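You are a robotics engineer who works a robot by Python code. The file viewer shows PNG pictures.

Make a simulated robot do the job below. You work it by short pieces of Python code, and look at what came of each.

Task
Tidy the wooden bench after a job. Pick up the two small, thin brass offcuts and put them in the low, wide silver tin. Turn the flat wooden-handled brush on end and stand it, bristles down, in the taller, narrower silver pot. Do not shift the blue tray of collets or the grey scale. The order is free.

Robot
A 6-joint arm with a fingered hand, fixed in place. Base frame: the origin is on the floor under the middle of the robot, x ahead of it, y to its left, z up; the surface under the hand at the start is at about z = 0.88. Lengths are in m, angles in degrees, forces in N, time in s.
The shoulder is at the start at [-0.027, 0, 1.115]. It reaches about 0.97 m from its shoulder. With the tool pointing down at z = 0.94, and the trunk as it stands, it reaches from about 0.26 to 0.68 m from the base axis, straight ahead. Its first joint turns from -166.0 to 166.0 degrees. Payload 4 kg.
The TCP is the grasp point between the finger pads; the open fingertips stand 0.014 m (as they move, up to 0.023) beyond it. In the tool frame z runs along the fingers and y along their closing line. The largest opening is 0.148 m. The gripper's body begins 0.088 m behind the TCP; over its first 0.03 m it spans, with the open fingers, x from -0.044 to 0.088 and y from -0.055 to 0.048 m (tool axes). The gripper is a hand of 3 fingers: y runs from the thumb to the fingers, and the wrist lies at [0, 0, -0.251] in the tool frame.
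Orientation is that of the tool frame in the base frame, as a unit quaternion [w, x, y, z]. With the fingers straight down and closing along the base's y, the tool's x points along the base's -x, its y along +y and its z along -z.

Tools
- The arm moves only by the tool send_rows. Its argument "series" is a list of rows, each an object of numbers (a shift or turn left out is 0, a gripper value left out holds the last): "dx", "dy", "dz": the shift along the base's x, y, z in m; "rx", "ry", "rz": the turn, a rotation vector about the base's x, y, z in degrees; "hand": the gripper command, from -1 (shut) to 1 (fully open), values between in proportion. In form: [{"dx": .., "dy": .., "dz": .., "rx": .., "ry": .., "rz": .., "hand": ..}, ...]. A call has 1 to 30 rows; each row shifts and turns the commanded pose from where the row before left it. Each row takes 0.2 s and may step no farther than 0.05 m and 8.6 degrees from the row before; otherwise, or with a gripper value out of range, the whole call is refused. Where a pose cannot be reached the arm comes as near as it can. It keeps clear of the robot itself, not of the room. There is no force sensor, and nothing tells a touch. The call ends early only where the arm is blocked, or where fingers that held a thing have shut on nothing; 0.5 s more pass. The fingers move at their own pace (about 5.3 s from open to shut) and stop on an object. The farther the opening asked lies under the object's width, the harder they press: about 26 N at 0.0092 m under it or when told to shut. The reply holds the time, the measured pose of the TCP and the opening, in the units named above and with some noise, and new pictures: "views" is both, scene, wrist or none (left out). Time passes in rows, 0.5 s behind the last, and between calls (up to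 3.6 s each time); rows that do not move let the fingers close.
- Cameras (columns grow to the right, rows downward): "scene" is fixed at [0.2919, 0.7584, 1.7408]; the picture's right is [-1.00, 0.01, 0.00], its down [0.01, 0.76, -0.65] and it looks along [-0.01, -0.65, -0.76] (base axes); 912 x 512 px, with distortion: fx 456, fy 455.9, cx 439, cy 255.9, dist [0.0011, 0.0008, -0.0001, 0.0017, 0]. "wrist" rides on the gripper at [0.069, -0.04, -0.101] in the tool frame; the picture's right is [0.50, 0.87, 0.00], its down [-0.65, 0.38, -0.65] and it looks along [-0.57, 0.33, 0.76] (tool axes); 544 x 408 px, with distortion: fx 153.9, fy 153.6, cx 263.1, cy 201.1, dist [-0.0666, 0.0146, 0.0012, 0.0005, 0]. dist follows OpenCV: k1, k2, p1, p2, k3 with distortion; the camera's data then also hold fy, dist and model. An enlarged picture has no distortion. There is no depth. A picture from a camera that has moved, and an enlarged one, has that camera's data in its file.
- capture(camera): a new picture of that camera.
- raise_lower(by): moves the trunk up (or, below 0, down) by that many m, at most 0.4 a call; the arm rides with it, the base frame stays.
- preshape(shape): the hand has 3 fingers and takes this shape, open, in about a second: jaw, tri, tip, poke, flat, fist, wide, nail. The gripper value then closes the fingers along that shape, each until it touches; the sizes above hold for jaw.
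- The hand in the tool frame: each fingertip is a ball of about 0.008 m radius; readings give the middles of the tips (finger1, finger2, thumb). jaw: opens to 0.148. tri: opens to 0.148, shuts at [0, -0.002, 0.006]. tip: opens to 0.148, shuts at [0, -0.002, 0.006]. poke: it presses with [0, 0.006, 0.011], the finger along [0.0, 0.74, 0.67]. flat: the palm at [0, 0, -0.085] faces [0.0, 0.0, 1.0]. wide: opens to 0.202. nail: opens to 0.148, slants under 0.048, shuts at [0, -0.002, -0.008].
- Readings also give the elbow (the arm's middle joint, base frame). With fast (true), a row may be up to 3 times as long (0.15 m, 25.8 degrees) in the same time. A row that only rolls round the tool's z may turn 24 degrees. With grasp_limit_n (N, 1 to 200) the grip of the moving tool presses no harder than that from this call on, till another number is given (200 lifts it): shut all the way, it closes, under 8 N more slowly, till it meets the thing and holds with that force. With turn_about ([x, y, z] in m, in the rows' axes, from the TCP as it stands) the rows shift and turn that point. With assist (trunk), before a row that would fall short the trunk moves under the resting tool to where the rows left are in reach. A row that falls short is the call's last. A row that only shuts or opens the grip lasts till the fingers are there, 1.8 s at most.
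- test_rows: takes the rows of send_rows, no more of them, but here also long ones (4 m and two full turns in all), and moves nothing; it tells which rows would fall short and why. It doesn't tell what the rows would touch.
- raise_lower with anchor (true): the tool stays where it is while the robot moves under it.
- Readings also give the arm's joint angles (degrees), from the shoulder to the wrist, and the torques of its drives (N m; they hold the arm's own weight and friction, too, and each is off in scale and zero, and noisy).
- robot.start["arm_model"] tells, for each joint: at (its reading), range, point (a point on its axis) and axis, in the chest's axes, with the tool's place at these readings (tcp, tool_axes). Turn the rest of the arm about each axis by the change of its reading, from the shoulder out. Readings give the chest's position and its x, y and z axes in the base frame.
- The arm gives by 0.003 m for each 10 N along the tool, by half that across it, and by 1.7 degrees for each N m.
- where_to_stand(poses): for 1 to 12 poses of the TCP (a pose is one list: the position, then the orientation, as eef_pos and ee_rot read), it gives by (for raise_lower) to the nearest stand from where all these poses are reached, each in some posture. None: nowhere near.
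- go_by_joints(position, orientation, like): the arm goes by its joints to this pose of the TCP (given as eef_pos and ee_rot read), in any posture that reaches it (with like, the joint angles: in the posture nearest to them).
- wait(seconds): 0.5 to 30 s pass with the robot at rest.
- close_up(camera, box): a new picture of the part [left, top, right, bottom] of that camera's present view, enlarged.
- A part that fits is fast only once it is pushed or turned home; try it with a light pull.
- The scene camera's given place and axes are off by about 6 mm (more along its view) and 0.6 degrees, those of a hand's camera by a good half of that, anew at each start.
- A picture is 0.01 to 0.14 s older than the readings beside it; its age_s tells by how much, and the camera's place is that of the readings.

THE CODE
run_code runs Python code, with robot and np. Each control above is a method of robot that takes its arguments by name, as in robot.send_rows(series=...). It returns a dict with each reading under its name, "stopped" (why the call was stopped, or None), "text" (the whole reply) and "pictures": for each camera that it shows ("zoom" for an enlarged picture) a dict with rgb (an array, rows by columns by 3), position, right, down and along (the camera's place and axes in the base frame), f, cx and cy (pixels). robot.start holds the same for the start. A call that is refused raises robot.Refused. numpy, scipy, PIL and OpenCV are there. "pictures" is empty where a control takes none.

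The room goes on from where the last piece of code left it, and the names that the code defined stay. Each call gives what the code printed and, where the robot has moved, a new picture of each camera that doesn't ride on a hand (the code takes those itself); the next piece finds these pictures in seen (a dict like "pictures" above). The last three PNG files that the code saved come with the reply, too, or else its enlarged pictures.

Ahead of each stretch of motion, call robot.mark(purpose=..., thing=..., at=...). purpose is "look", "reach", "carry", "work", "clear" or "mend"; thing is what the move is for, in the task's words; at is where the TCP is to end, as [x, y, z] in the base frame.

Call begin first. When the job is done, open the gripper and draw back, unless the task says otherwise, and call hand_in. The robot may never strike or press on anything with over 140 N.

Request:
begin()

```text
The code runs in /workdir/runs/start0.
t: 0.0
eef_pos: [0.4659, 0.0435, 1.1791]
ee_rot: [0.0, 0.0, 1.0, 0.0]
gripper_width: 0.1479
shape: jaw
fingertips: [[0.0714, 0.041, 0.0058], [-0.0711, 0.041, 0.0054], [-0.0004, -0.082, 0.0057]]
joint angles: [-5.6, 9.0, 0.0, 84.2, -0.8, 78.6, -84.3]
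joint torques: [-0.88, -12.43, 0.82, -6.17, 0.13, 0.48, 0.08]
elbow: [0.1158, 0.0074, 1.4632]
trunk travel left (down, up): [-0.265, 0.052]
chest position: [-0.0568, 0.0001, 1.1189]
chest axes: [[0.9899, 0.0, -0.1419], [0.0, 1.0, 0.0], [0.1419, 0.0, 0.9899]]
at 0 s; pictures: scene
```

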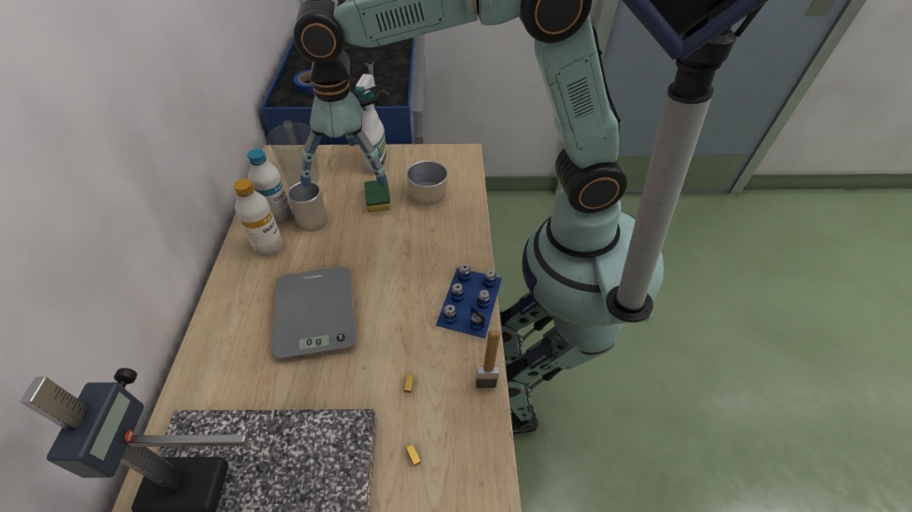

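```python
print({k:v for k,v in robot.start.items() if k not in('pictures',)})
from PIL import Image
r=robot.capture(camera='wrist')
w=r['pictures']['wrist']
print({k:v for k,v in w.items() if k!='rgb'})
Image.fromarray(w['rgb']).resize((1088,816)).save('w0.png')
r=robot.close_up(camera='scene',box=[380,300,532,480])
z=r['pictures']['zoom']; print({k:v for k,v in z.items() if k!='rgb'}, z['rgb'].shape)
Image.fromarray(z['rgb']).save('z1.png')
r=robot.close_up(camera='scene',box=[220,110,470,270])
z2=r['pictures']['zoom']; print({k:v for k,v in z2.items() if k!='rgb'})
Image.fromarray(z2['rgb']).save('z2.png')
```

```text
{'stopped': None, 'text': 't: 0.0\neef_pos: [0.4659, 0.0435, 1.1791]\nee_rot: [0.0, 0.0, 1.0, 0.0]\ngripper_width: 0.1479\nshape: jaw\nfingertips: [[0.0714, 0.041, 0.0058], [-0.0711, 0.041, 0.0054], [-0.0004, -0.082, 0.0057]]\njoint angles: [-5.6, 9.0, 0.0, 84.2, -0.8, 78.6, -84.3]\njoint torques: [-0.88, -12.43, 0.82, -6.17, 0.13, 0.48, 0.08]\nelbow: [0.1158, 0.0074, 1.4632]\ntrunk travel left (down, up): [-0.265, 0.052]\nchest position: [-0.0568, 0.0001, 1.1189]\nchest axes: [[0.9899, 0.0, -0.1419], [0.0, 1.0, 0.0], [0.1419, 0.0, 0.9899]]', 't': 0.0, 'eef_pos': [0.4659, 0.0435, 1.1791], 'ee_rot': [0.0, 0.0, 1.0, 0.0], 'gripper_width': 0.1479, 'shape': 'jaw', 'fingertips': [[0.0714, 0.041, 0.0058], [-0.0711, 0.041, 0.0054], [-0.0004, -0.082, 0.0057]], 'joint angles': [-5.6, 9.0, 0.0, 84.2, -0.8, 78.6, -84.3], 'joint torques': [-0.88, -12.43, 0.82, -6.17, 0.13, 0.48, 0.08], 'elbow': [0.1158, 0.0074, 1.4632], 'trunk travel left (down, up)': [-0.265, 0.052], 'chest position': [-0.0568, 0.0001, 1.1189], 'chest axes': [[0.9899, 0.0, -0.1419], [0.0, 1.0, 0.0], [0.1419, 0.0, 0.9899]], 'arm_model': {'at': [-5.61, 9.04, 0.0, 84.22, -0.81, 78.58, -84.28], 'range':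 [[-164.0, 164.0], [-84.0, 118.0], [0.0, 0.0], [2.0, 147.0], [-164.0, 164.0], [-115.0, 115.0], [-172.0, 172.0]], 'point': [[0.03, 0.0, -0.1675], [0.03, 0.0, 0.0], [0.0476, 0.0017, 0.1109], [0.1259, 0.0094, 0.3638], [0.2379, 0.0204, 0.3955], [0.4714, 0.0434, 0.3821], [0.4814, 0.0434, 0.3128]], 'axis': [[0.0, 0.0, -1.0], [-0.0978, 0.9952, 0.0], [0.0, 0.0, 0.0], [-0.0978, 0.9952, 0.0], [0.9936, 0.0977, -0.0569], [-0.0986, 0.995, -0.0142], [0.1426, 0.0, -0.9898]], 'slides': [False, False, False, False, False, False, False], 'tcp': [0.5072, 0.0434, 0.134], 'tool_axes': [[-0.9898, 0.0001, -0.1426], [0.0001, 1.0, 0.0001], [0.1426, 0.0, -0.9898]]}}
{'position': array([0.396 , 0.0031, 1.2796]), 'right': array([-0.4999,  0.8661, -0.0021]), 'down': array([0.6538, 0.3789, 0.655 ]), 'along': array([ 0.568 ,  0.3261, -0.7557]), 'f': 153.9, 'cx': 263.1, 'cy': 201.1, 'fy': 153.6, 'dist': array([-0.0666,  0.0146,  0.0012,  0.0005,  0.    ]), 'model': 'radial', 'age_s': 0.038}
{'position': array([0.2919, 0.7584, 1.7408]), 'right': array([-1.    ,  0.0088,  0.    ]), 'down': array([ 0.0067,  0.7573, -0.653 ]), 'along': array([-0.0058, -0.653 , -0.7573]), 'f': 1300.7, 'cx': 407.9, 'cy': -125.8, 'age_s': 0.013} (514, 912, 3)
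{'position': array([0.2919, 0.7584, 1.7408]), 'right': array([-1.    ,  0.0088,  0.    ]), 'down': array([ 0.0067,  0.7573, -0.653 ]), 'along': array([-0.0058, -0.653 , -0.7573]), 'f': 1462.1, 'cx': 758.1, 'cy': 468.3, 'age_s': 0.013}
at 0 s; pictures: w0.png, z1.png, z2.png
```

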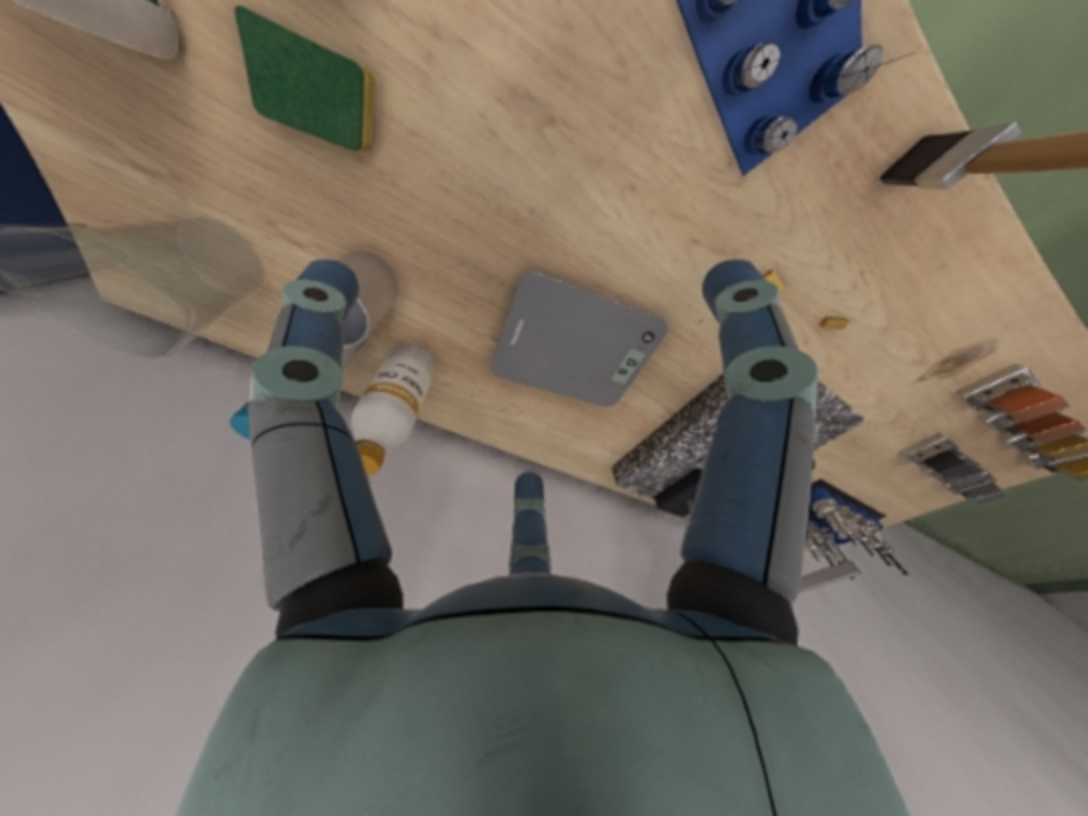

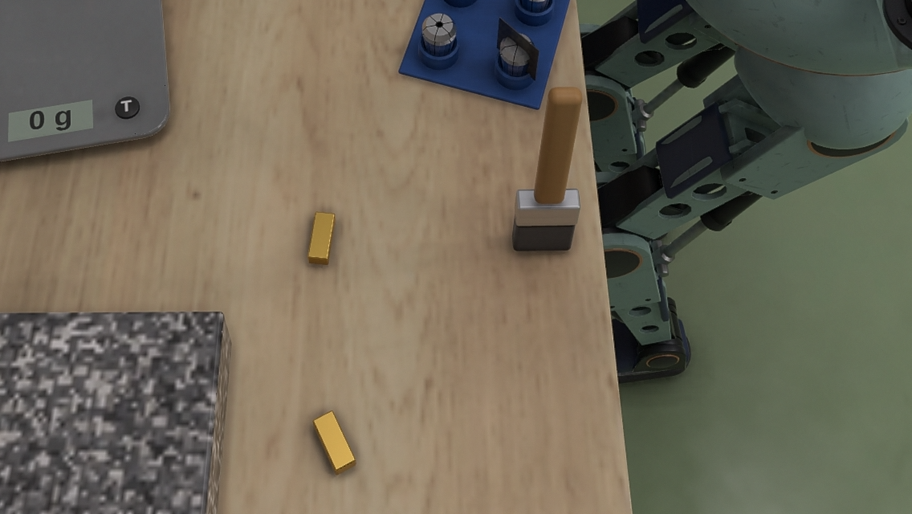

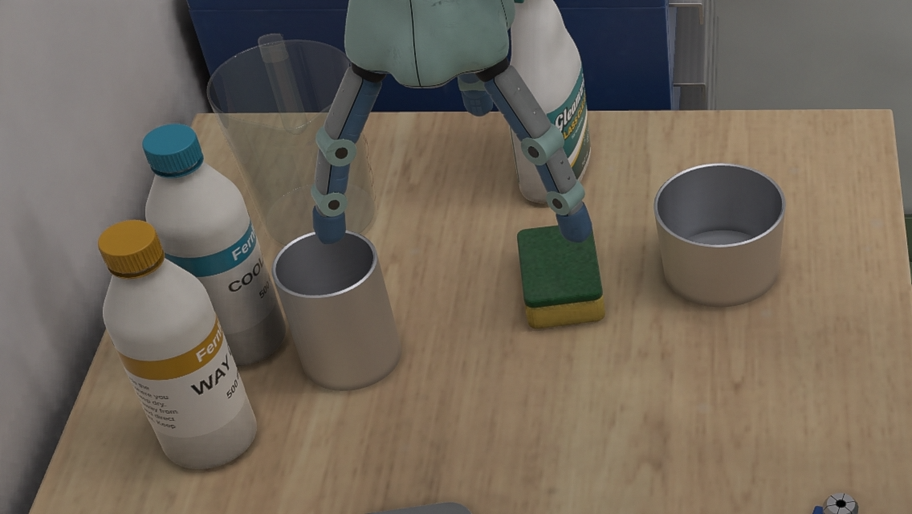

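```python
import cv2
from scipy.spatial.transform import Rotation as Rot
def ray(p,u,v):
    f=p['f']; fy=p.get('fy',f)
    if 'dist' in p and p['dist'] is not None:
        K=np.array([[f,0,p['cx']],[0,fy,p['cy']],[0,0,1.]])
        xy=cv2.undistortPointsIter(np.array([[[u,v]]],float),K,np.array(p['dist'],float),None,None,(3,100,1e-9))[0,0]
    else: xy=[(u-p['cx'])/f,(v-p['cy'])/fy]
    d=np.array(p['right'])*xy[0]+np.array(p['down'])*xy[1]+np.array(p['along'])
    return np.array(p['position']),d/np.linalg.norm(d)
def onz(p,u,v,z):
    o,d=ray(p,u,v); return o+d*(z-o[2])/d[2]
def proj(p,X):
    X=np.array(X,float)-p['position']
    c=np.array([X@p['right'],X@p['down'],X@p['along']])
    f=p['f']; fy=p.get('fy',f)
    K=np.array([[f,0,p['cx']],[0,fy,p['cy']],[0,0,1.]])
    return cv2.projectPoints(c[None],np.zeros(3),np.zeros(3),K,np.array(p.get('dist',np.zeros(5)),float))[0].ravel()
def tri(*obs):
    A=np.zeros((3,3));b=np.zeros(3);rs=[]
    for p,u,v in obs:
        o,d=ray(p,u,v);M=np.eye(3)-np.outer(d,d);A+=M;b+=M@o;rs.append((o,M))
    X=np.linalg.solve(A,b)
    return X,[float(np.linalg.norm(M@(X-o))) for o,M in rs]
def zoom(cam,box,name=None):
    p=robot.close_up(camera=cam,box=box)['pictures']['zoom']
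    if name: Image.fromarray(p['rgb']).save(name)
    return p
np.set_printoptions(precision=4,suppress=True)
s0=robot.capture(camera='scene')['pictures']['scene']
zb=zoom('scene',[450,320,530,400],'zb.png')
wb=zoom('wrist',[424,35,544,125],'wb.png')
wp=zoom('wrist',[100,90,260,210],'wp.png')
for p in (zb,wb,wp): print({k:v for k,v in p.items() if k!='rgb'},p['rgb'].shape)
```

```text
{'position': array([0.2919, 0.7584, 1.7408]), 'right': array([-1.    ,  0.0088,  0.    ]), 'down': array([ 0.0067,  0.7573, -0.653 ]), 'along': array([-0.0058, -0.653 , -0.7573]), 'f': 2924.3, 'cx': 129.4, 'cy': -410.8, 'age_s': 0.013} (514, 912, 3)
{'position': array([0.396 , 0.0031, 1.2796]), 'right': array([-0.4999,  0.8661, -0.0021]), 'down': array([0.6538, 0.3789, 0.655 ]), 'along': array([ 0.568 ,  0.3261, -0.7557]), 'f': 627.6, 'cx': -675.1, 'cy': 736.1, 'age_s': 0.038} (410, 544, 3)
{'position': array([0.396 , 0.0031, 1.2796]), 'right': array([-0.4999,  0.8661, -0.0021]), 'down': array([0.6538, 0.3789, 0.655 ]), 'along': array([ 0.568 ,  0.3261, -0.7557]), 'f': 481.7, 'cx': 553.6, 'cy': 379.6, 'age_s': 0.038} (410, 544, 3)
at 0 s; pictures: zb.png, wb.png, wp.png
```

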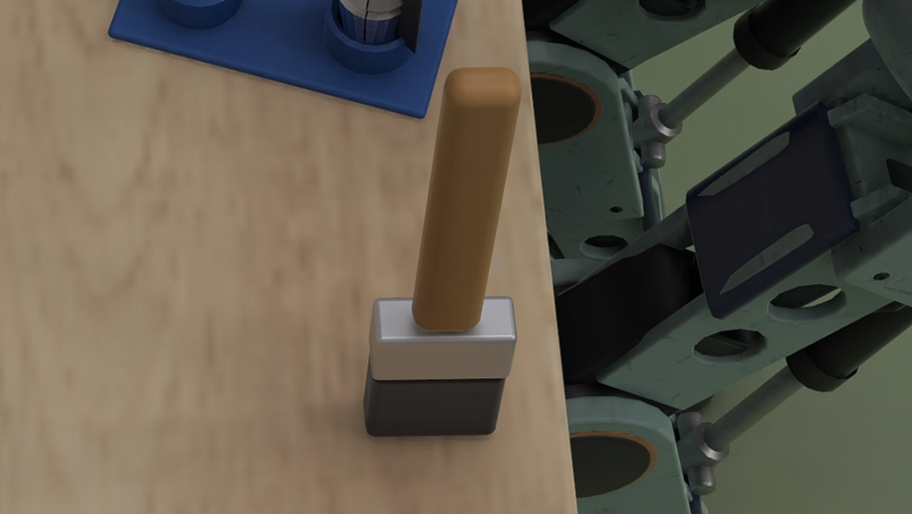

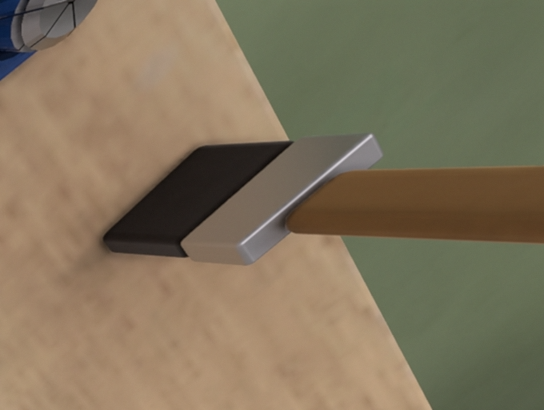

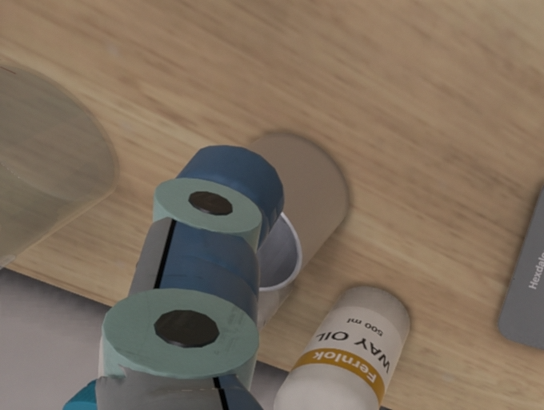

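```python
for a,b in [((376,299),(241,245)),((376,340),(252,264)),((512,298),(372,134)),((515,340),(383,155))]:
    print(tri((zb,*a),(wb,*b)))
print('bristle bottom',onz(zb,368,435,.88),onz(zb,495,433,.88),onz(wb,103,240,.88),onz(wb,200,146,.88))
# tray corner, scale, offcut
print('tray corner',tri((zb,110,37),(w,745/2,174/2)))
print('offcut2',tri((z,334,440),(w,834/2,323/2)))
print('off1',onz(z,322,236,.886),'off2',onz(z,334,440,.886))
zo1=zoom('scene',[370,345,450,425],'zo1.png')
zo2=zoom('scene',[375,415,455,495],'zo2.png')
wo=zoom('wrist',[360,110,450,180],'wo.png')
```

```text
(array([0.2152, 0.3489, 0.9398]), [0.000756678131955735, 0.000756678131955746])
(array([0.2157, 0.3619, 0.9395]), [0.0003583825826342411, 0.00035838258263425825])
(array([0.175 , 0.3488, 0.9388]), [0.0014443176656842613, 0.0014443176656843255])
(array([0.1749, 0.3619, 0.9382]), [0.0009943858371418114, 0.000994385837141821])
bristle bottom [0.2142 0.3642 0.88  ] [0.1746 0.3639 0.88  ] [0.2179 0.3477 0.88  ] [0.1798 0.3454 0.88  ]
tray corner (array([0.2933, 0.2175, 0.8777]), [0.00045327163933139267, 0.00045327163933129157])
offcut2 (array([0.3358, 0.4902, 0.8792]), [0.000721499393219059, 0.0007214993932189238])
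off1 [0.3484 0.3552 0.886 ] off2 [0.3362 0.4924 0.886 ]
at 0 s; pictures: zo1.png, zo2.png, wo.png
```

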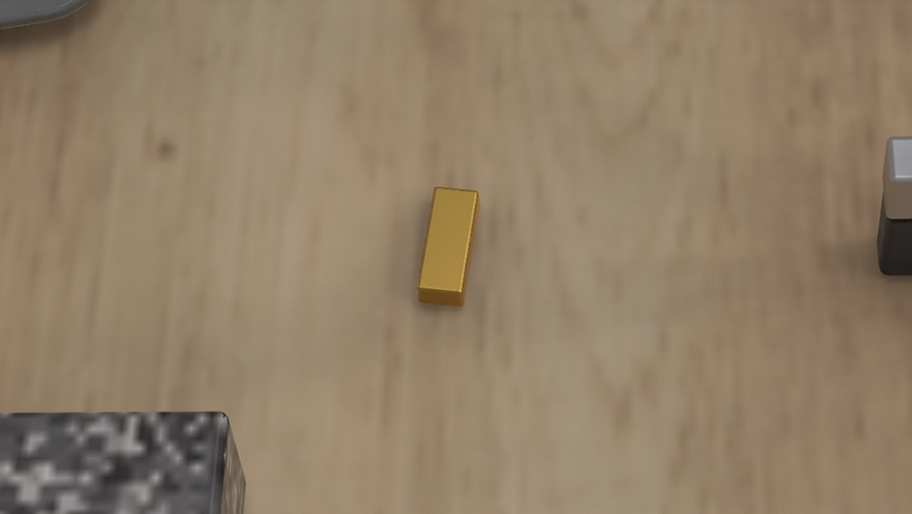

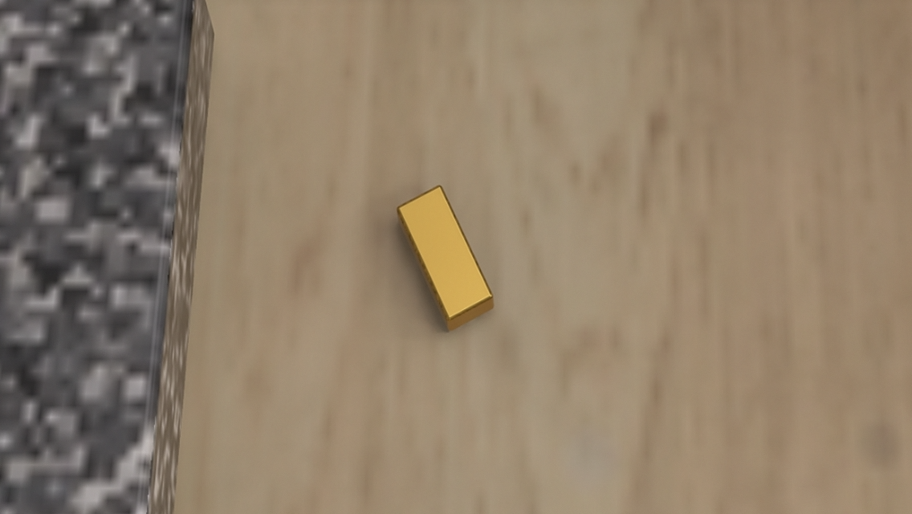

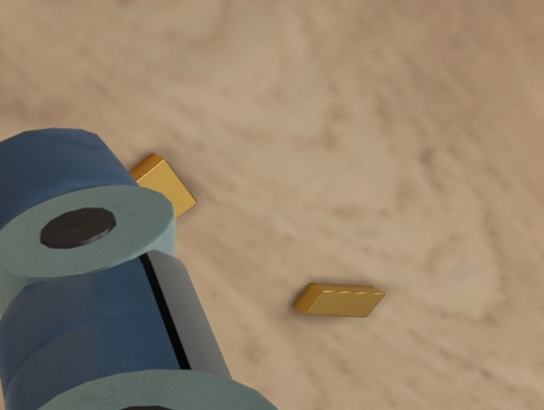

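```python
def ony(p,u,v,y):
    o,d=ray(p,u,v); return o+d*(y-o[1])/d[1]
print('handle top',ony(zb,483,82,.3555),ony(zb,446,90,.3555),ony(zb,521,90,.3555), 'base',ony(zb,413,318,.3555),ony(zb,482,318,.3555))
c1=[(434,187),(479,191),(463,293),(418,289)]
c2=[(397,208),(441,185),(493,296),(448,319)]
for p,c in((zo1,c1),(zo2,c2)):
    P=np.array([onz(p,*q,.885) for q in c]); print(P,P.mean(0),np.linalg.norm(P[1]-P[0]),np.linalg.norm(P[2]-P[1]))
    d=(P[2]-P[1]+P[3]-P[0]); print('dir',np.degrees(np.arctan2(d[1],d[0])))
print('height',ony(zo1,462,306,onz(zo1,463,293,.885)[1]), ony(zo2,448,331,onz(zo2,448,319,.885)[1]))
for a,b in [(c2[0],(307,314)),(c2[1],(323,290)),(c2[2],(385,293)),(c2[3],(368,317))]: print(tri((zo2,*a),(wo,*b)))
for a,b in [(c1[1],(164,160)),(c1[2],(196,202))]: print(tri((zo1,*a),(wo,*b)))
zt=zoom('scene',[385,140,470,225],'zt.png')
zp=zoom('scene',[265,160,350,245],'zp.png')
```

```text
handle top [0.1954 0.3555 1.0743] [0.2048 0.3555 1.0704] [0.185  0.3555 1.0701] base [0.204  0.3555 0.9409] [0.1834 0.3555 0.9405]
[[0.3541 0.3362 0.885 ]
 [0.3398 0.3377 0.885 ]
 [0.3438 0.3715 0.885 ]
 [0.3577 0.3701 0.885 ]] [0.3488 0.3539 0.885 ] 0.014311391125160961 0.03402590849127716
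dir 83.56290198330503
[[0.3501 0.48   0.885 ]
 [0.3378 0.4737 0.885 ]
 [0.3224 0.504  0.885 ]
 [0.3348 0.5099 0.885 ]] [0.3363 0.4919 0.885 ] 0.013794511608018633 0.03391442353158075
dir 116.97963294322531
height [0.3445 0.3715 0.8756] [0.3353 0.5099 0.874 ]
(array([0.3491, 0.4793, 0.8833]), [0.0011130070992608871, 0.0011130070992609055])
(array([0.3373, 0.4728, 0.8825]), [0.0006254764943539557, 0.0006254764943538384])
(array([0.322 , 0.503 , 0.8819]), [0.0005601198459967842, 0.0005601198459967013])
(array([0.3338, 0.5092, 0.883 ]), [0.001050694386804411, 0.0010506943868045632])
(array([0.3401, 0.3376, 0.8846]), [0.0002336177353062331, 0.00023361773530634986])
(array([0.3438, 0.3707, 0.8833]), [7.915309305413472e-05, 7.915309305398042e-05])
at 0 s; pictures: zt.png, zp.png
```

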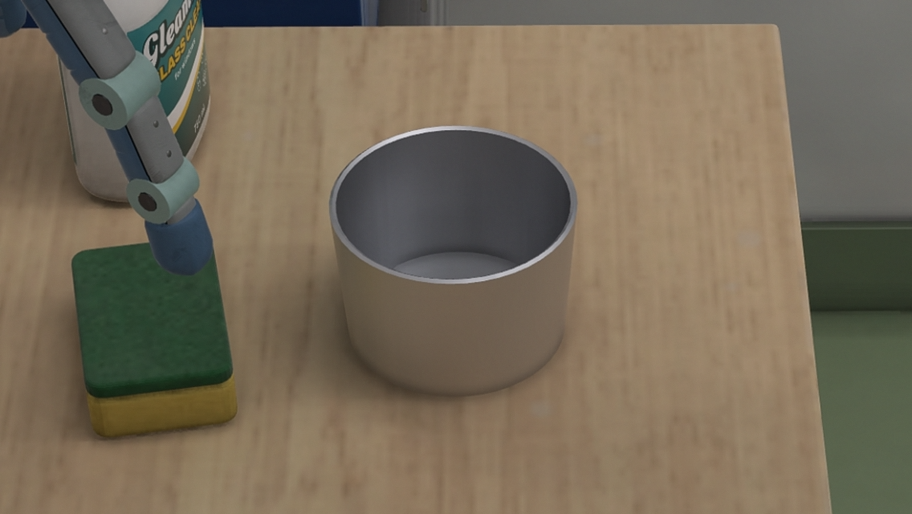

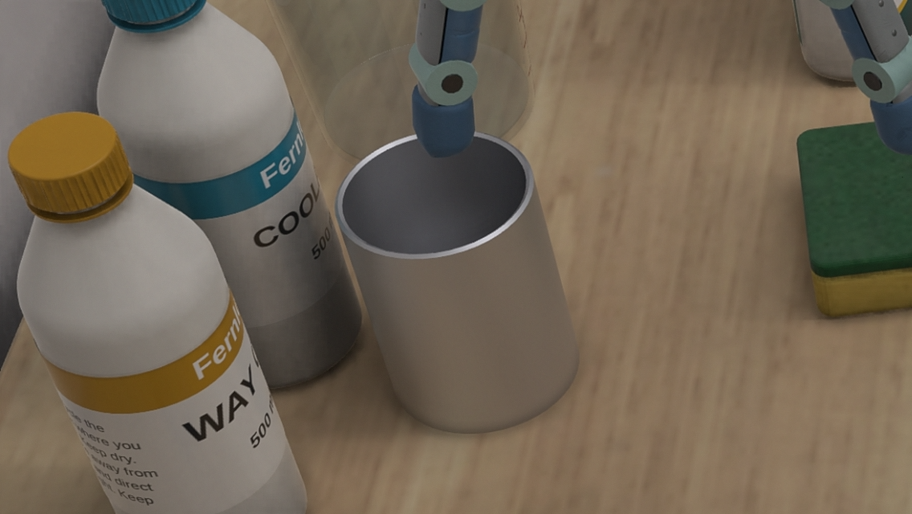

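```python
from scipy.optimize import least_squares
def circ(P):
    P=np.array(P)[:,:2]; A=np.c_[2*P,np.ones(len(P))]; s=np.linalg.lstsq(A,(P**2).sum(1),rcond=None)[0]
    return s[:2],np.sqrt(s[2]+s[0]**2+s[1]**2)
def fitcyl(p,top,bot,zt_):
    def f(x):
        return [np.linalg.norm(onz(p,*q,x[3])[:2]-x[:2])-x[2] for q in top]+[np.linalg.norm(onz(p,*q,zt_)[:2]-x[:2])-x[2] for q in bot]
    c,r_=circ([onz(p,*q,zt_) for q in bot])
    s=least_squares(f,[*c,r_,zt_+.08]); return s.x,np.abs(s.fun).max()
for zz in(.875,.88):
  print('tin',fitcyl(zt,[(330,205),(454,126),(578,203),(452,284),(380,143),(540,256),(370,259)],[(455,394),(385,378),(530,373),(350,340),(562,338)],zz))
  print('pot',fitcyl(zp,[(336,207),(420,259),(534,180),(480,132),(390,142),(500,232)],[(470,433),(410,414),(550,407),(578,365)],zz))
T=np.array(robot.start['eef_pos'])
for ft in robot.start['fingertips']:
    X=T+np.array(ft)*[-1,1,-1]; print(X,proj(zt,X),proj(zp,X),proj(z2,X),proj(w,X)*2)
print('waybottle base',onz(z2,207,430,.878),'cool',onz(z2,248,335,.878),'jug',onz(z2,318,220,.878),'cleaner',onz(z2,550,180,.878))
print('way cap',tri((z2,130,240),(w,368/2,465/2)))
print('cool cap',ony(z2,171,140,onz(z2,248,335,.878)[1]))
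print('jug top',ony(z2,283,85,onz(z2,318,220,.878)[1]))
print('granite',onz(z,224,313,.93),onz(z,229,340,.878),onz(z,224,313,.91))
zs=zoom('scene',[230,50,430,260],'zs.png')
zc=zoom('scene',[430,255,520,345],'zc.png')
```

```text
tin (array([ 0.3159, -0.2305,  0.0551,  0.9412]), np.float64(0.002124148462520778))
pot (array([ 0.6242, -0.1159,  0.0405,  0.9776]), np.float64(0.0004871099172192375))
tin (array([ 0.3158, -0.2247,  0.0548,  0.9459]), np.float64(0.002111881491133595))
pot (array([ 0.6223, -0.1108,  0.0402,  0.982 ]), np.float64(0.00048429685354538926))
[0.3945 0.0845 1.1733] [181.9157 259.747 ] [907.3157 139.247 ] [575.545  234.3592] [726.5908 291.1991]
[0.537  0.0845 1.1737] [-270.5066  261.3736] [454.8934 140.8736] [335.3014 235.223 ] [526.6017 490.132 ]
[ 0.4663 -0.0385  1.1734] [-0.6142 27.7684] [724.7858 -92.7316] [478.6186 111.1748] [328.6798 292.9986]
waybottle base [ 0.7243 -0.0298  0.878 ] cool [ 0.7154 -0.1382  0.878 ] jug [ 0.6844 -0.2884  0.878 ] cleaner [ 0.4775 -0.3447  0.878 ]
way cap (array([ 0.7124, -0.0147,  1.082 ]), [0.004498711513246494, 0.0044987115132467115])
cool cap [ 0.7195 -0.1382  1.0784]
jug top [ 0.6808 -0.2884  1.0227]
granite [0.4062 0.4277 0.93  ] [0.4087 0.425  0.878 ] [0.409  0.4195 0.91  ]
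at 0 s; pictures: zs.png, zc.png
```

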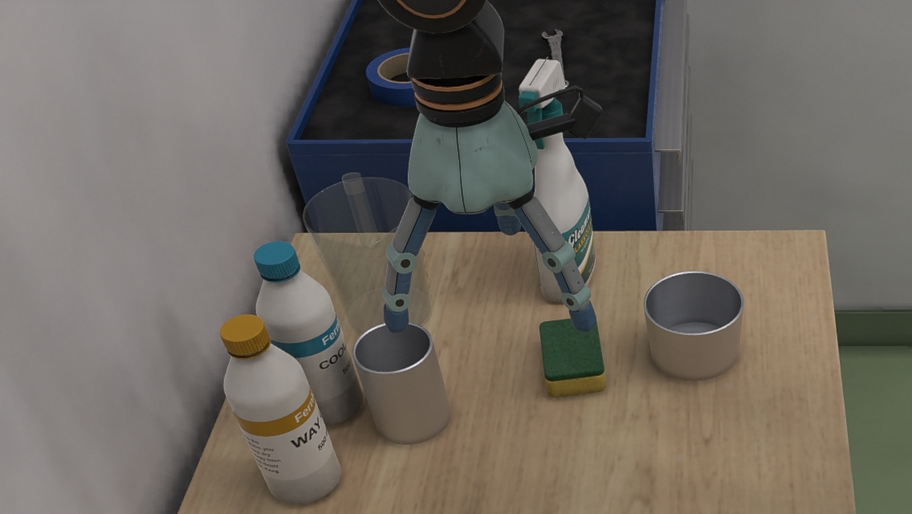

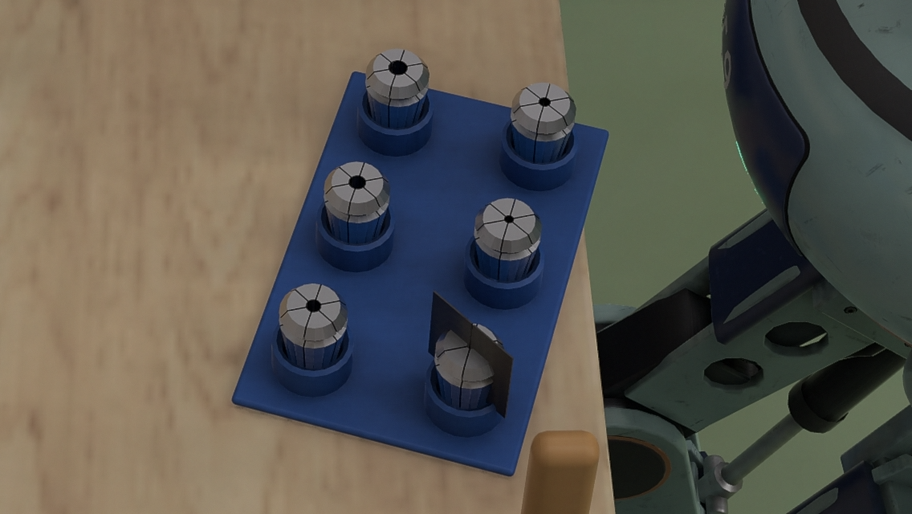

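```python
zf=zoom('wrist',[225,228,305,298],'zf.png')
R0=Rot.from_quat([0,1,0,0])
def quat(yaw):
    q=(Rot.from_euler('z',yaw,degrees=True)*R0).as_quat(); return [float(q[3]),*map(float,q[:3])]
for name,P,yaws in [('o1',[.349,.354,.892],(83.6,-96.4,-6.4)),('o2',[.336,.492,.892],(117,-63,27)),('tin',[.316,-.228,.92],(0,-90,-150,30)),('brush',[.195,.355,1.04],(0,180,90)),('brushup',[.195,.355,1.2],(0,)),('pot',[.623,-.113,1.045],(0,-60,-70)),('potup',[.623,-.113,1.2],(0,-60))]:
    for y in yaws:
        r=robot.where_to_stand(poses=[P+quat(y)]); print(name,y,r['text'][:200])
```

```text
o1 83.6 by: 0.0
o1 -96.4 by: 0.0
o1 -6.4 by: 0.0
o2 117 by: 0.0
o2 -63 by: 0.0
o2 27 by: 0.0
tin 0 by: 0.0
tin -90 by: 0.0
tin -150 by: 0.0
tin 30 by: 0.0
brush 0 by: 0.0
brush 180 by: 0.0
brush 90 by: 0.0
brushup 0 by: 0.0
pot 0 by: 0.0
pot -60 by: 0.0
pot -70 by: 0.0
potup 0 by: None
potup -60 by: None
at 0 s; pictures: scene, zf.png
```

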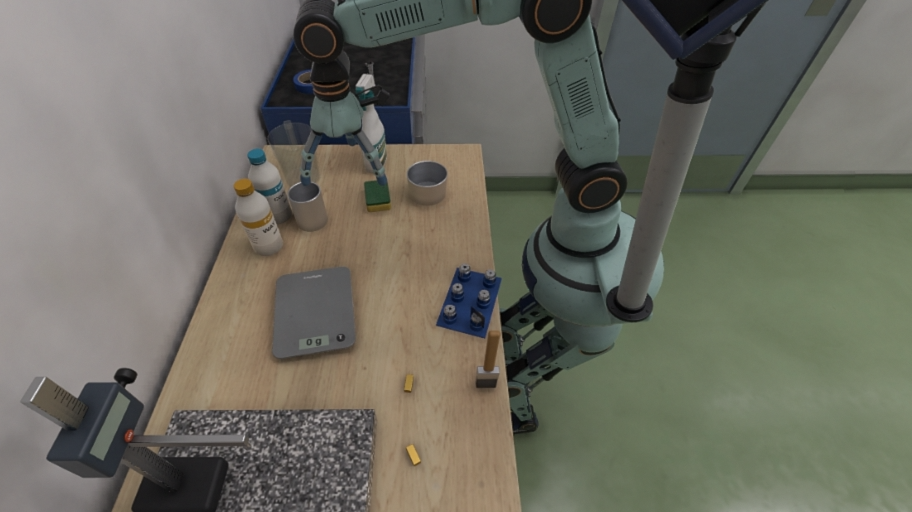

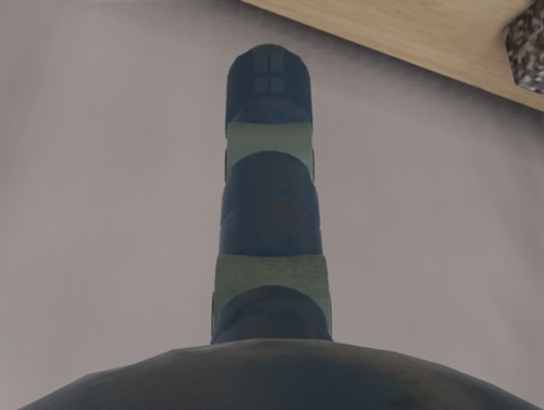

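```python
def q_of(R):
    q=R.as_quat(); return [float(q[3]),*map(float,q[:3])]
def R_of(q): return Rot.from_quat([q[1],q[2],q[3],q[0]])
for tilt in (0,10,20,30):
    out=[]
    for zz in (1.1,1.13,1.15,1.17,1.2,1.23):
        R=Rot.from_euler('z',-10,degrees=True)*Rot.from_euler('y',-tilt,degrees=True)*R0
        out.append(robot.where_to_stand(poses=[[.623,-.113,zz]+q_of(R)])['text'])
    print(tilt,out)
```

```text
0 ['by: None', 'by: None', 'by: None', 'by: None', 'by: None', 'by: None']
10 ['by: 0.0', 'by: 0.0', 'by: 0.0', 'by: 0.0', 'by: None', 'by: None']
20 ['by: 0.0', 'by: 0.0', 'by: 0.0', 'by: 0.0', 'by: 0.0', 'by: 0.0']
30 ['by: 0.0', 'by: 0.0', 'by: 0.0', 'by: 0.0', 'by: 0.0', 'by: 0.0']
at 0 s; pictures: scene
```

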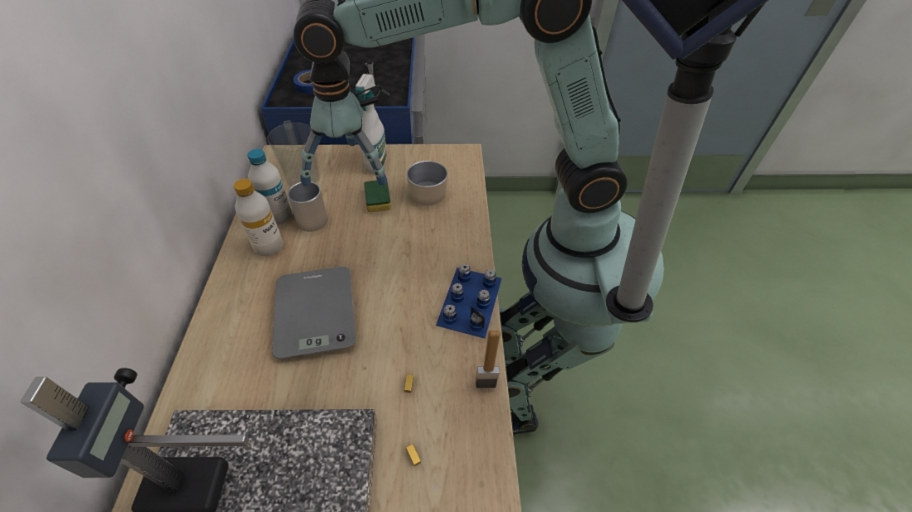

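```python
st=dict(robot.start)
cmd={'p':np.array(st['eef_pos']),'R':R_of(st['ee_rot']),'h':1.0}
def Ryaw(y): return Rot.from_euler('z',y,degrees=True)*R0
def bez(C,t):
    C=[np.array(c,float) for c in C]
    while len(C)>1: C=[(1-t)*a+t*b for a,b in zip(C[:-1],C[1:])]
    return C[0]
def plan(ctrl,R=None,hand=None,n=None,vmax=.04,wmax=7.5,hand_from=0,rot_span=(0,1),p0=None,Ra=None):
    p0=cmd['p'] if p0 is None else p0; Ra=cmd['R'] if Ra is None else Ra
    R=Ra if R is None else R
    ts=np.linspace(0,1,400); P=np.array([bez([p0]+list(ctrl),t) for t in ts])
    s=np.r_[0,np.cumsum(np.linalg.norm(np.diff(P,axis=0),axis=1))]; L=s[-1]
    rv=(R*Ra.inv()).as_rotvec()
    for N in ([n] if n else range(2,31)):
        k=(np.arange(N)+.5)/N; v=np.minimum(1,np.minimum(k,1-k)/.22); u=np.r_[0,np.cumsum(v)]/v.sum()
        Q=np.array([[np.interp(x*L,s,P[:,j]) for j in range(3)] for x in u]) if L>1e-9 else np.tile(p0,(N+1,1))
        ur=np.clip((u-rot_span[0])/(rot_span[1]-rot_span[0]),0,1)
        dP=np.diff(Q,axis=0); dR=np.degrees(np.outer(np.diff(ur),rv))
        if np.linalg.norm(dP,axis=1).max()<=vmax and np.linalg.norm(dR,axis=1).max()<=wmax: break
    rows=[]
    for i,(a,b) in enumerate(zip(dP,dR)):
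        r_=dict(zip(('dx','dy','dz','rx','ry','rz'),map(float,[*a,*b])))
        if hand is not None and i>=hand_from: r_['hand']=float(hand)
        rows.append(r_)
    return rows,Q,R
def show(r):
    for k in('t','stopped','eef_pos','ee_rot','gripper_width','fingertips','joint angles','joint torques','chest position'): print(k,r.get(k))
def go(ctrl,R=None,hand=None,send={},**kw):
    global st
    rows,Q,R=plan(ctrl,R,hand,**kw)
    st=robot.send_rows(series=rows,**send)
    cmd['p']=Q[-1];cmd['R']=R
    if hand is not None: cmd['h']=hand
    print(len(rows),'rows'); show(st)
    if st['stopped']: print(st['text']); cmd['p']=np.array(st['eef_pos']); cmd['R']=R_of(st['ee_rot'])
    return st
def hv(wd): return -1+2*wd/.148
o1=np.array([.349,.354])
ctrl=[[.36,.32,1.12],[*o1,1.03],[*o1,.925]]
rows,Q,_=plan(ctrl,Ryaw(83.6),hv(.044),vmax=.03)
t=robot.test_rows(series=rows); print(len(rows),t['text'])
robot.mark(purpose='reach',thing='first brass offcut',at=[.349,.354,.88])
r=robot.preshape(shape='nail'); print(r['text'])
go(ctrl,Ryaw(83.6),hv(.044),vmax=.03)
w1=robot.capture(camera='wrist')['pictures']['wrist']
Image.fromarray(w1['rgb']).resize((1088,816)).save('w1.png')
```

```text
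20 every row is in reach
fingertips at the last pose, as now bent (base frame): [[0.299, 0.288, 0.919], [0.314, 0.429, 0.92], [0.429, 0.345, 0.92]]
t: 0.9
eef_pos: [0.4659, 0.0435, 1.1791]
ee_rot: [0.0, 0.0, 1.0, 0.0]
gripper_width: 0.1479
shape: nail
fingertips: [[0.0714, 0.041, 0.0058], [-0.0711, 0.041, 0.0054], [-0.0004, -0.082, 0.0057]]
joint angles: [-5.6, 9.0, 0.0, 84.2, -0.8, 78.6, -84.3]
joint torques: [-1.08, -12.36, 1.05, -6.35, 0.08, 0.41, 0.08]
elbow: [0.1158, 0.0074, 1.4632]
trunk travel left (down, up): [-0.265, 0.052]
chest position: [-0.0568, 0.0001, 1.1189]
chest axes: [[0.9899, 0.0, -0.1419], [0.0, 1.0, 0.0], [0.1419, 0.0, 0.9899]]
20 rows
t 5.3
stopped None
eef_pos [0.3466, 0.3543, 0.9255]
ee_rot [0.003, -0.666, 0.746, 0.0]
gripper_width 0.0466
fingertips [[0.0255, 0.0156, -0.0076], [-0.0253, 0.015, -0.0085], [-0.0005, -0.0294, -0.008]]
joint angles [-44.4, 29.2, 0.0, 101.0, -8.2, 44.0, -123.6]
joint torques [-2.92, -16.48, 0.89, -4.93, 0.03, 0.36, 0.08]
chest position [-0.0568, 0.0002, 1.1189]
at 5 s; pictures: scene, w1.png
```

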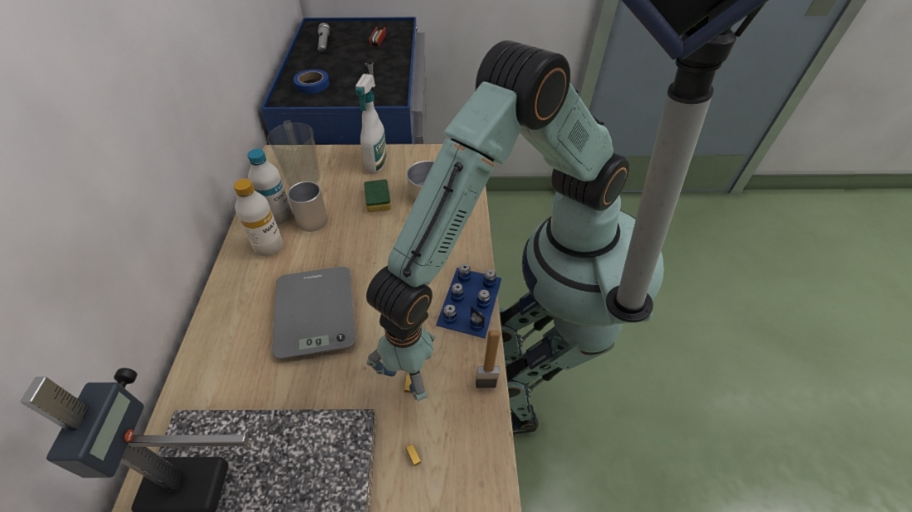

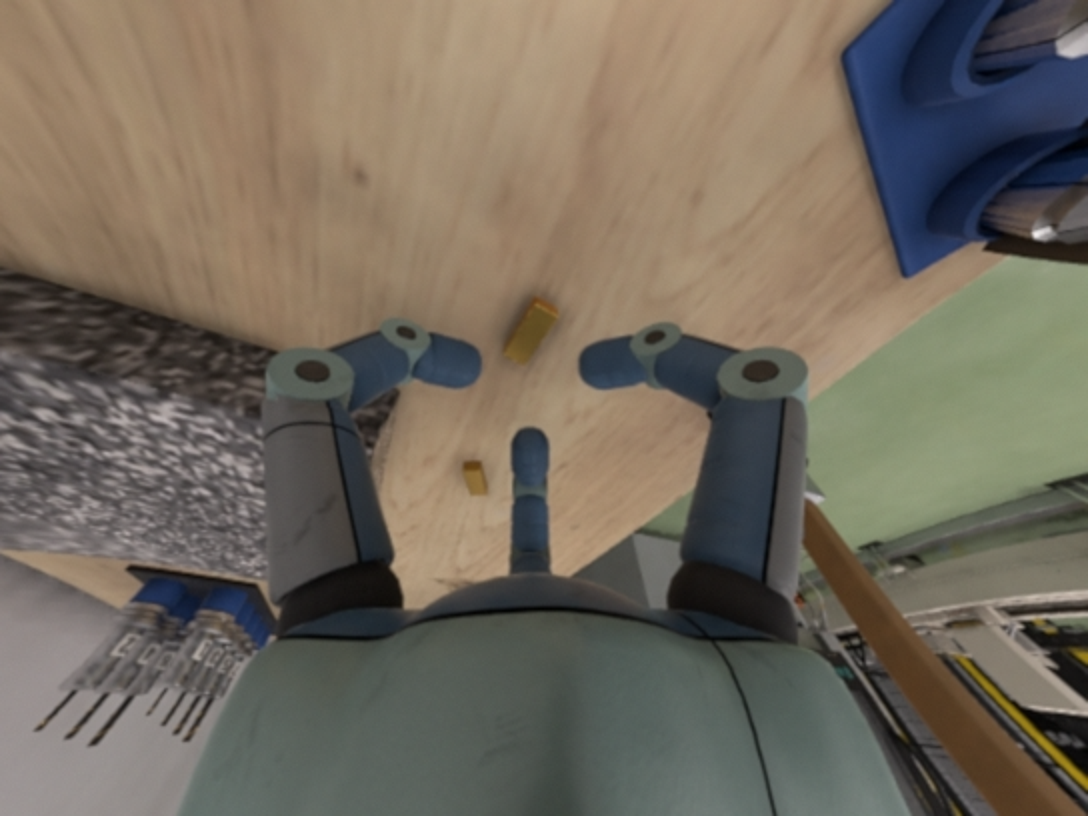

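```python
r=robot.capture(camera='wrist'); show(r); st1=r
wa=zoom('wrist',[200,135,330,255],'wa.png')
wa2=zoom('wrist',[220,132,311,200],'wa2.png')
sa=zoom('scene',[360,335,450,420],'sa.png')
for p in(wa,wa2): print({k:v for k,v in p.items() if k!='rgb'})
def tips(s): return np.array(s['eef_pos'])+R_of(s['ee_rot']).apply(np.array(s['fingertips']))
s_=r if 'eef_pos' in r else st
for X in tips(s_): print(X,proj(wa,X),0.008*wa['f']/((X-wa['position'])@wa['along']),proj(sa,X))
for n_,p in(('wa',wa),('wa2',wa2)): Image.fromarray(p['rgb']).resize((1088,820),Image.LANCZOS).save(n_+'.png')
```

```text
t None
stopped None
eef_pos None
ee_rot None
gripper_width None
fingertips None
joint angles None
joint torques None
chest position None
{'position': array([0.3776, 0.2811, 1.0254]), 'right': array([-0.9168, -0.3992, -0.0034]), 'down': array([-0.3038,  0.6922,  0.6547]), 'along': array([-0.2591,  0.6013, -0.7559]), 'f': 512.8, 'cx': 265.4, 'cy': 226.4, 'age_s': 0.016}
{'position': array([0.3776, 0.2811, 1.0254]), 'right': array([-0.9168, -0.3992, -0.0034]), 'down': array([-0.3038,  0.6922,  0.6547]), 'along': array([-0.2591,  0.6013, -0.7559]), 'f': 901.8, 'cx': 257.7, 'cy': 415.0, 'age_s': 0.016}
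[0.3282 0.3307 0.9329] [383.0588 175.3486] 36.45675243191031 [537.921  152.2357]
[0.3345 0.3811 0.9341] [265.0021 308.6252] 29.231603935399725 [514.1298 297.4794]
[0.3758 0.3514 0.9336] [145.8187 176.7372] 36.58526190365459 [386.7993 211.4863]
at 5 s; pictures: sa.png, wa.png, wa2.png
```

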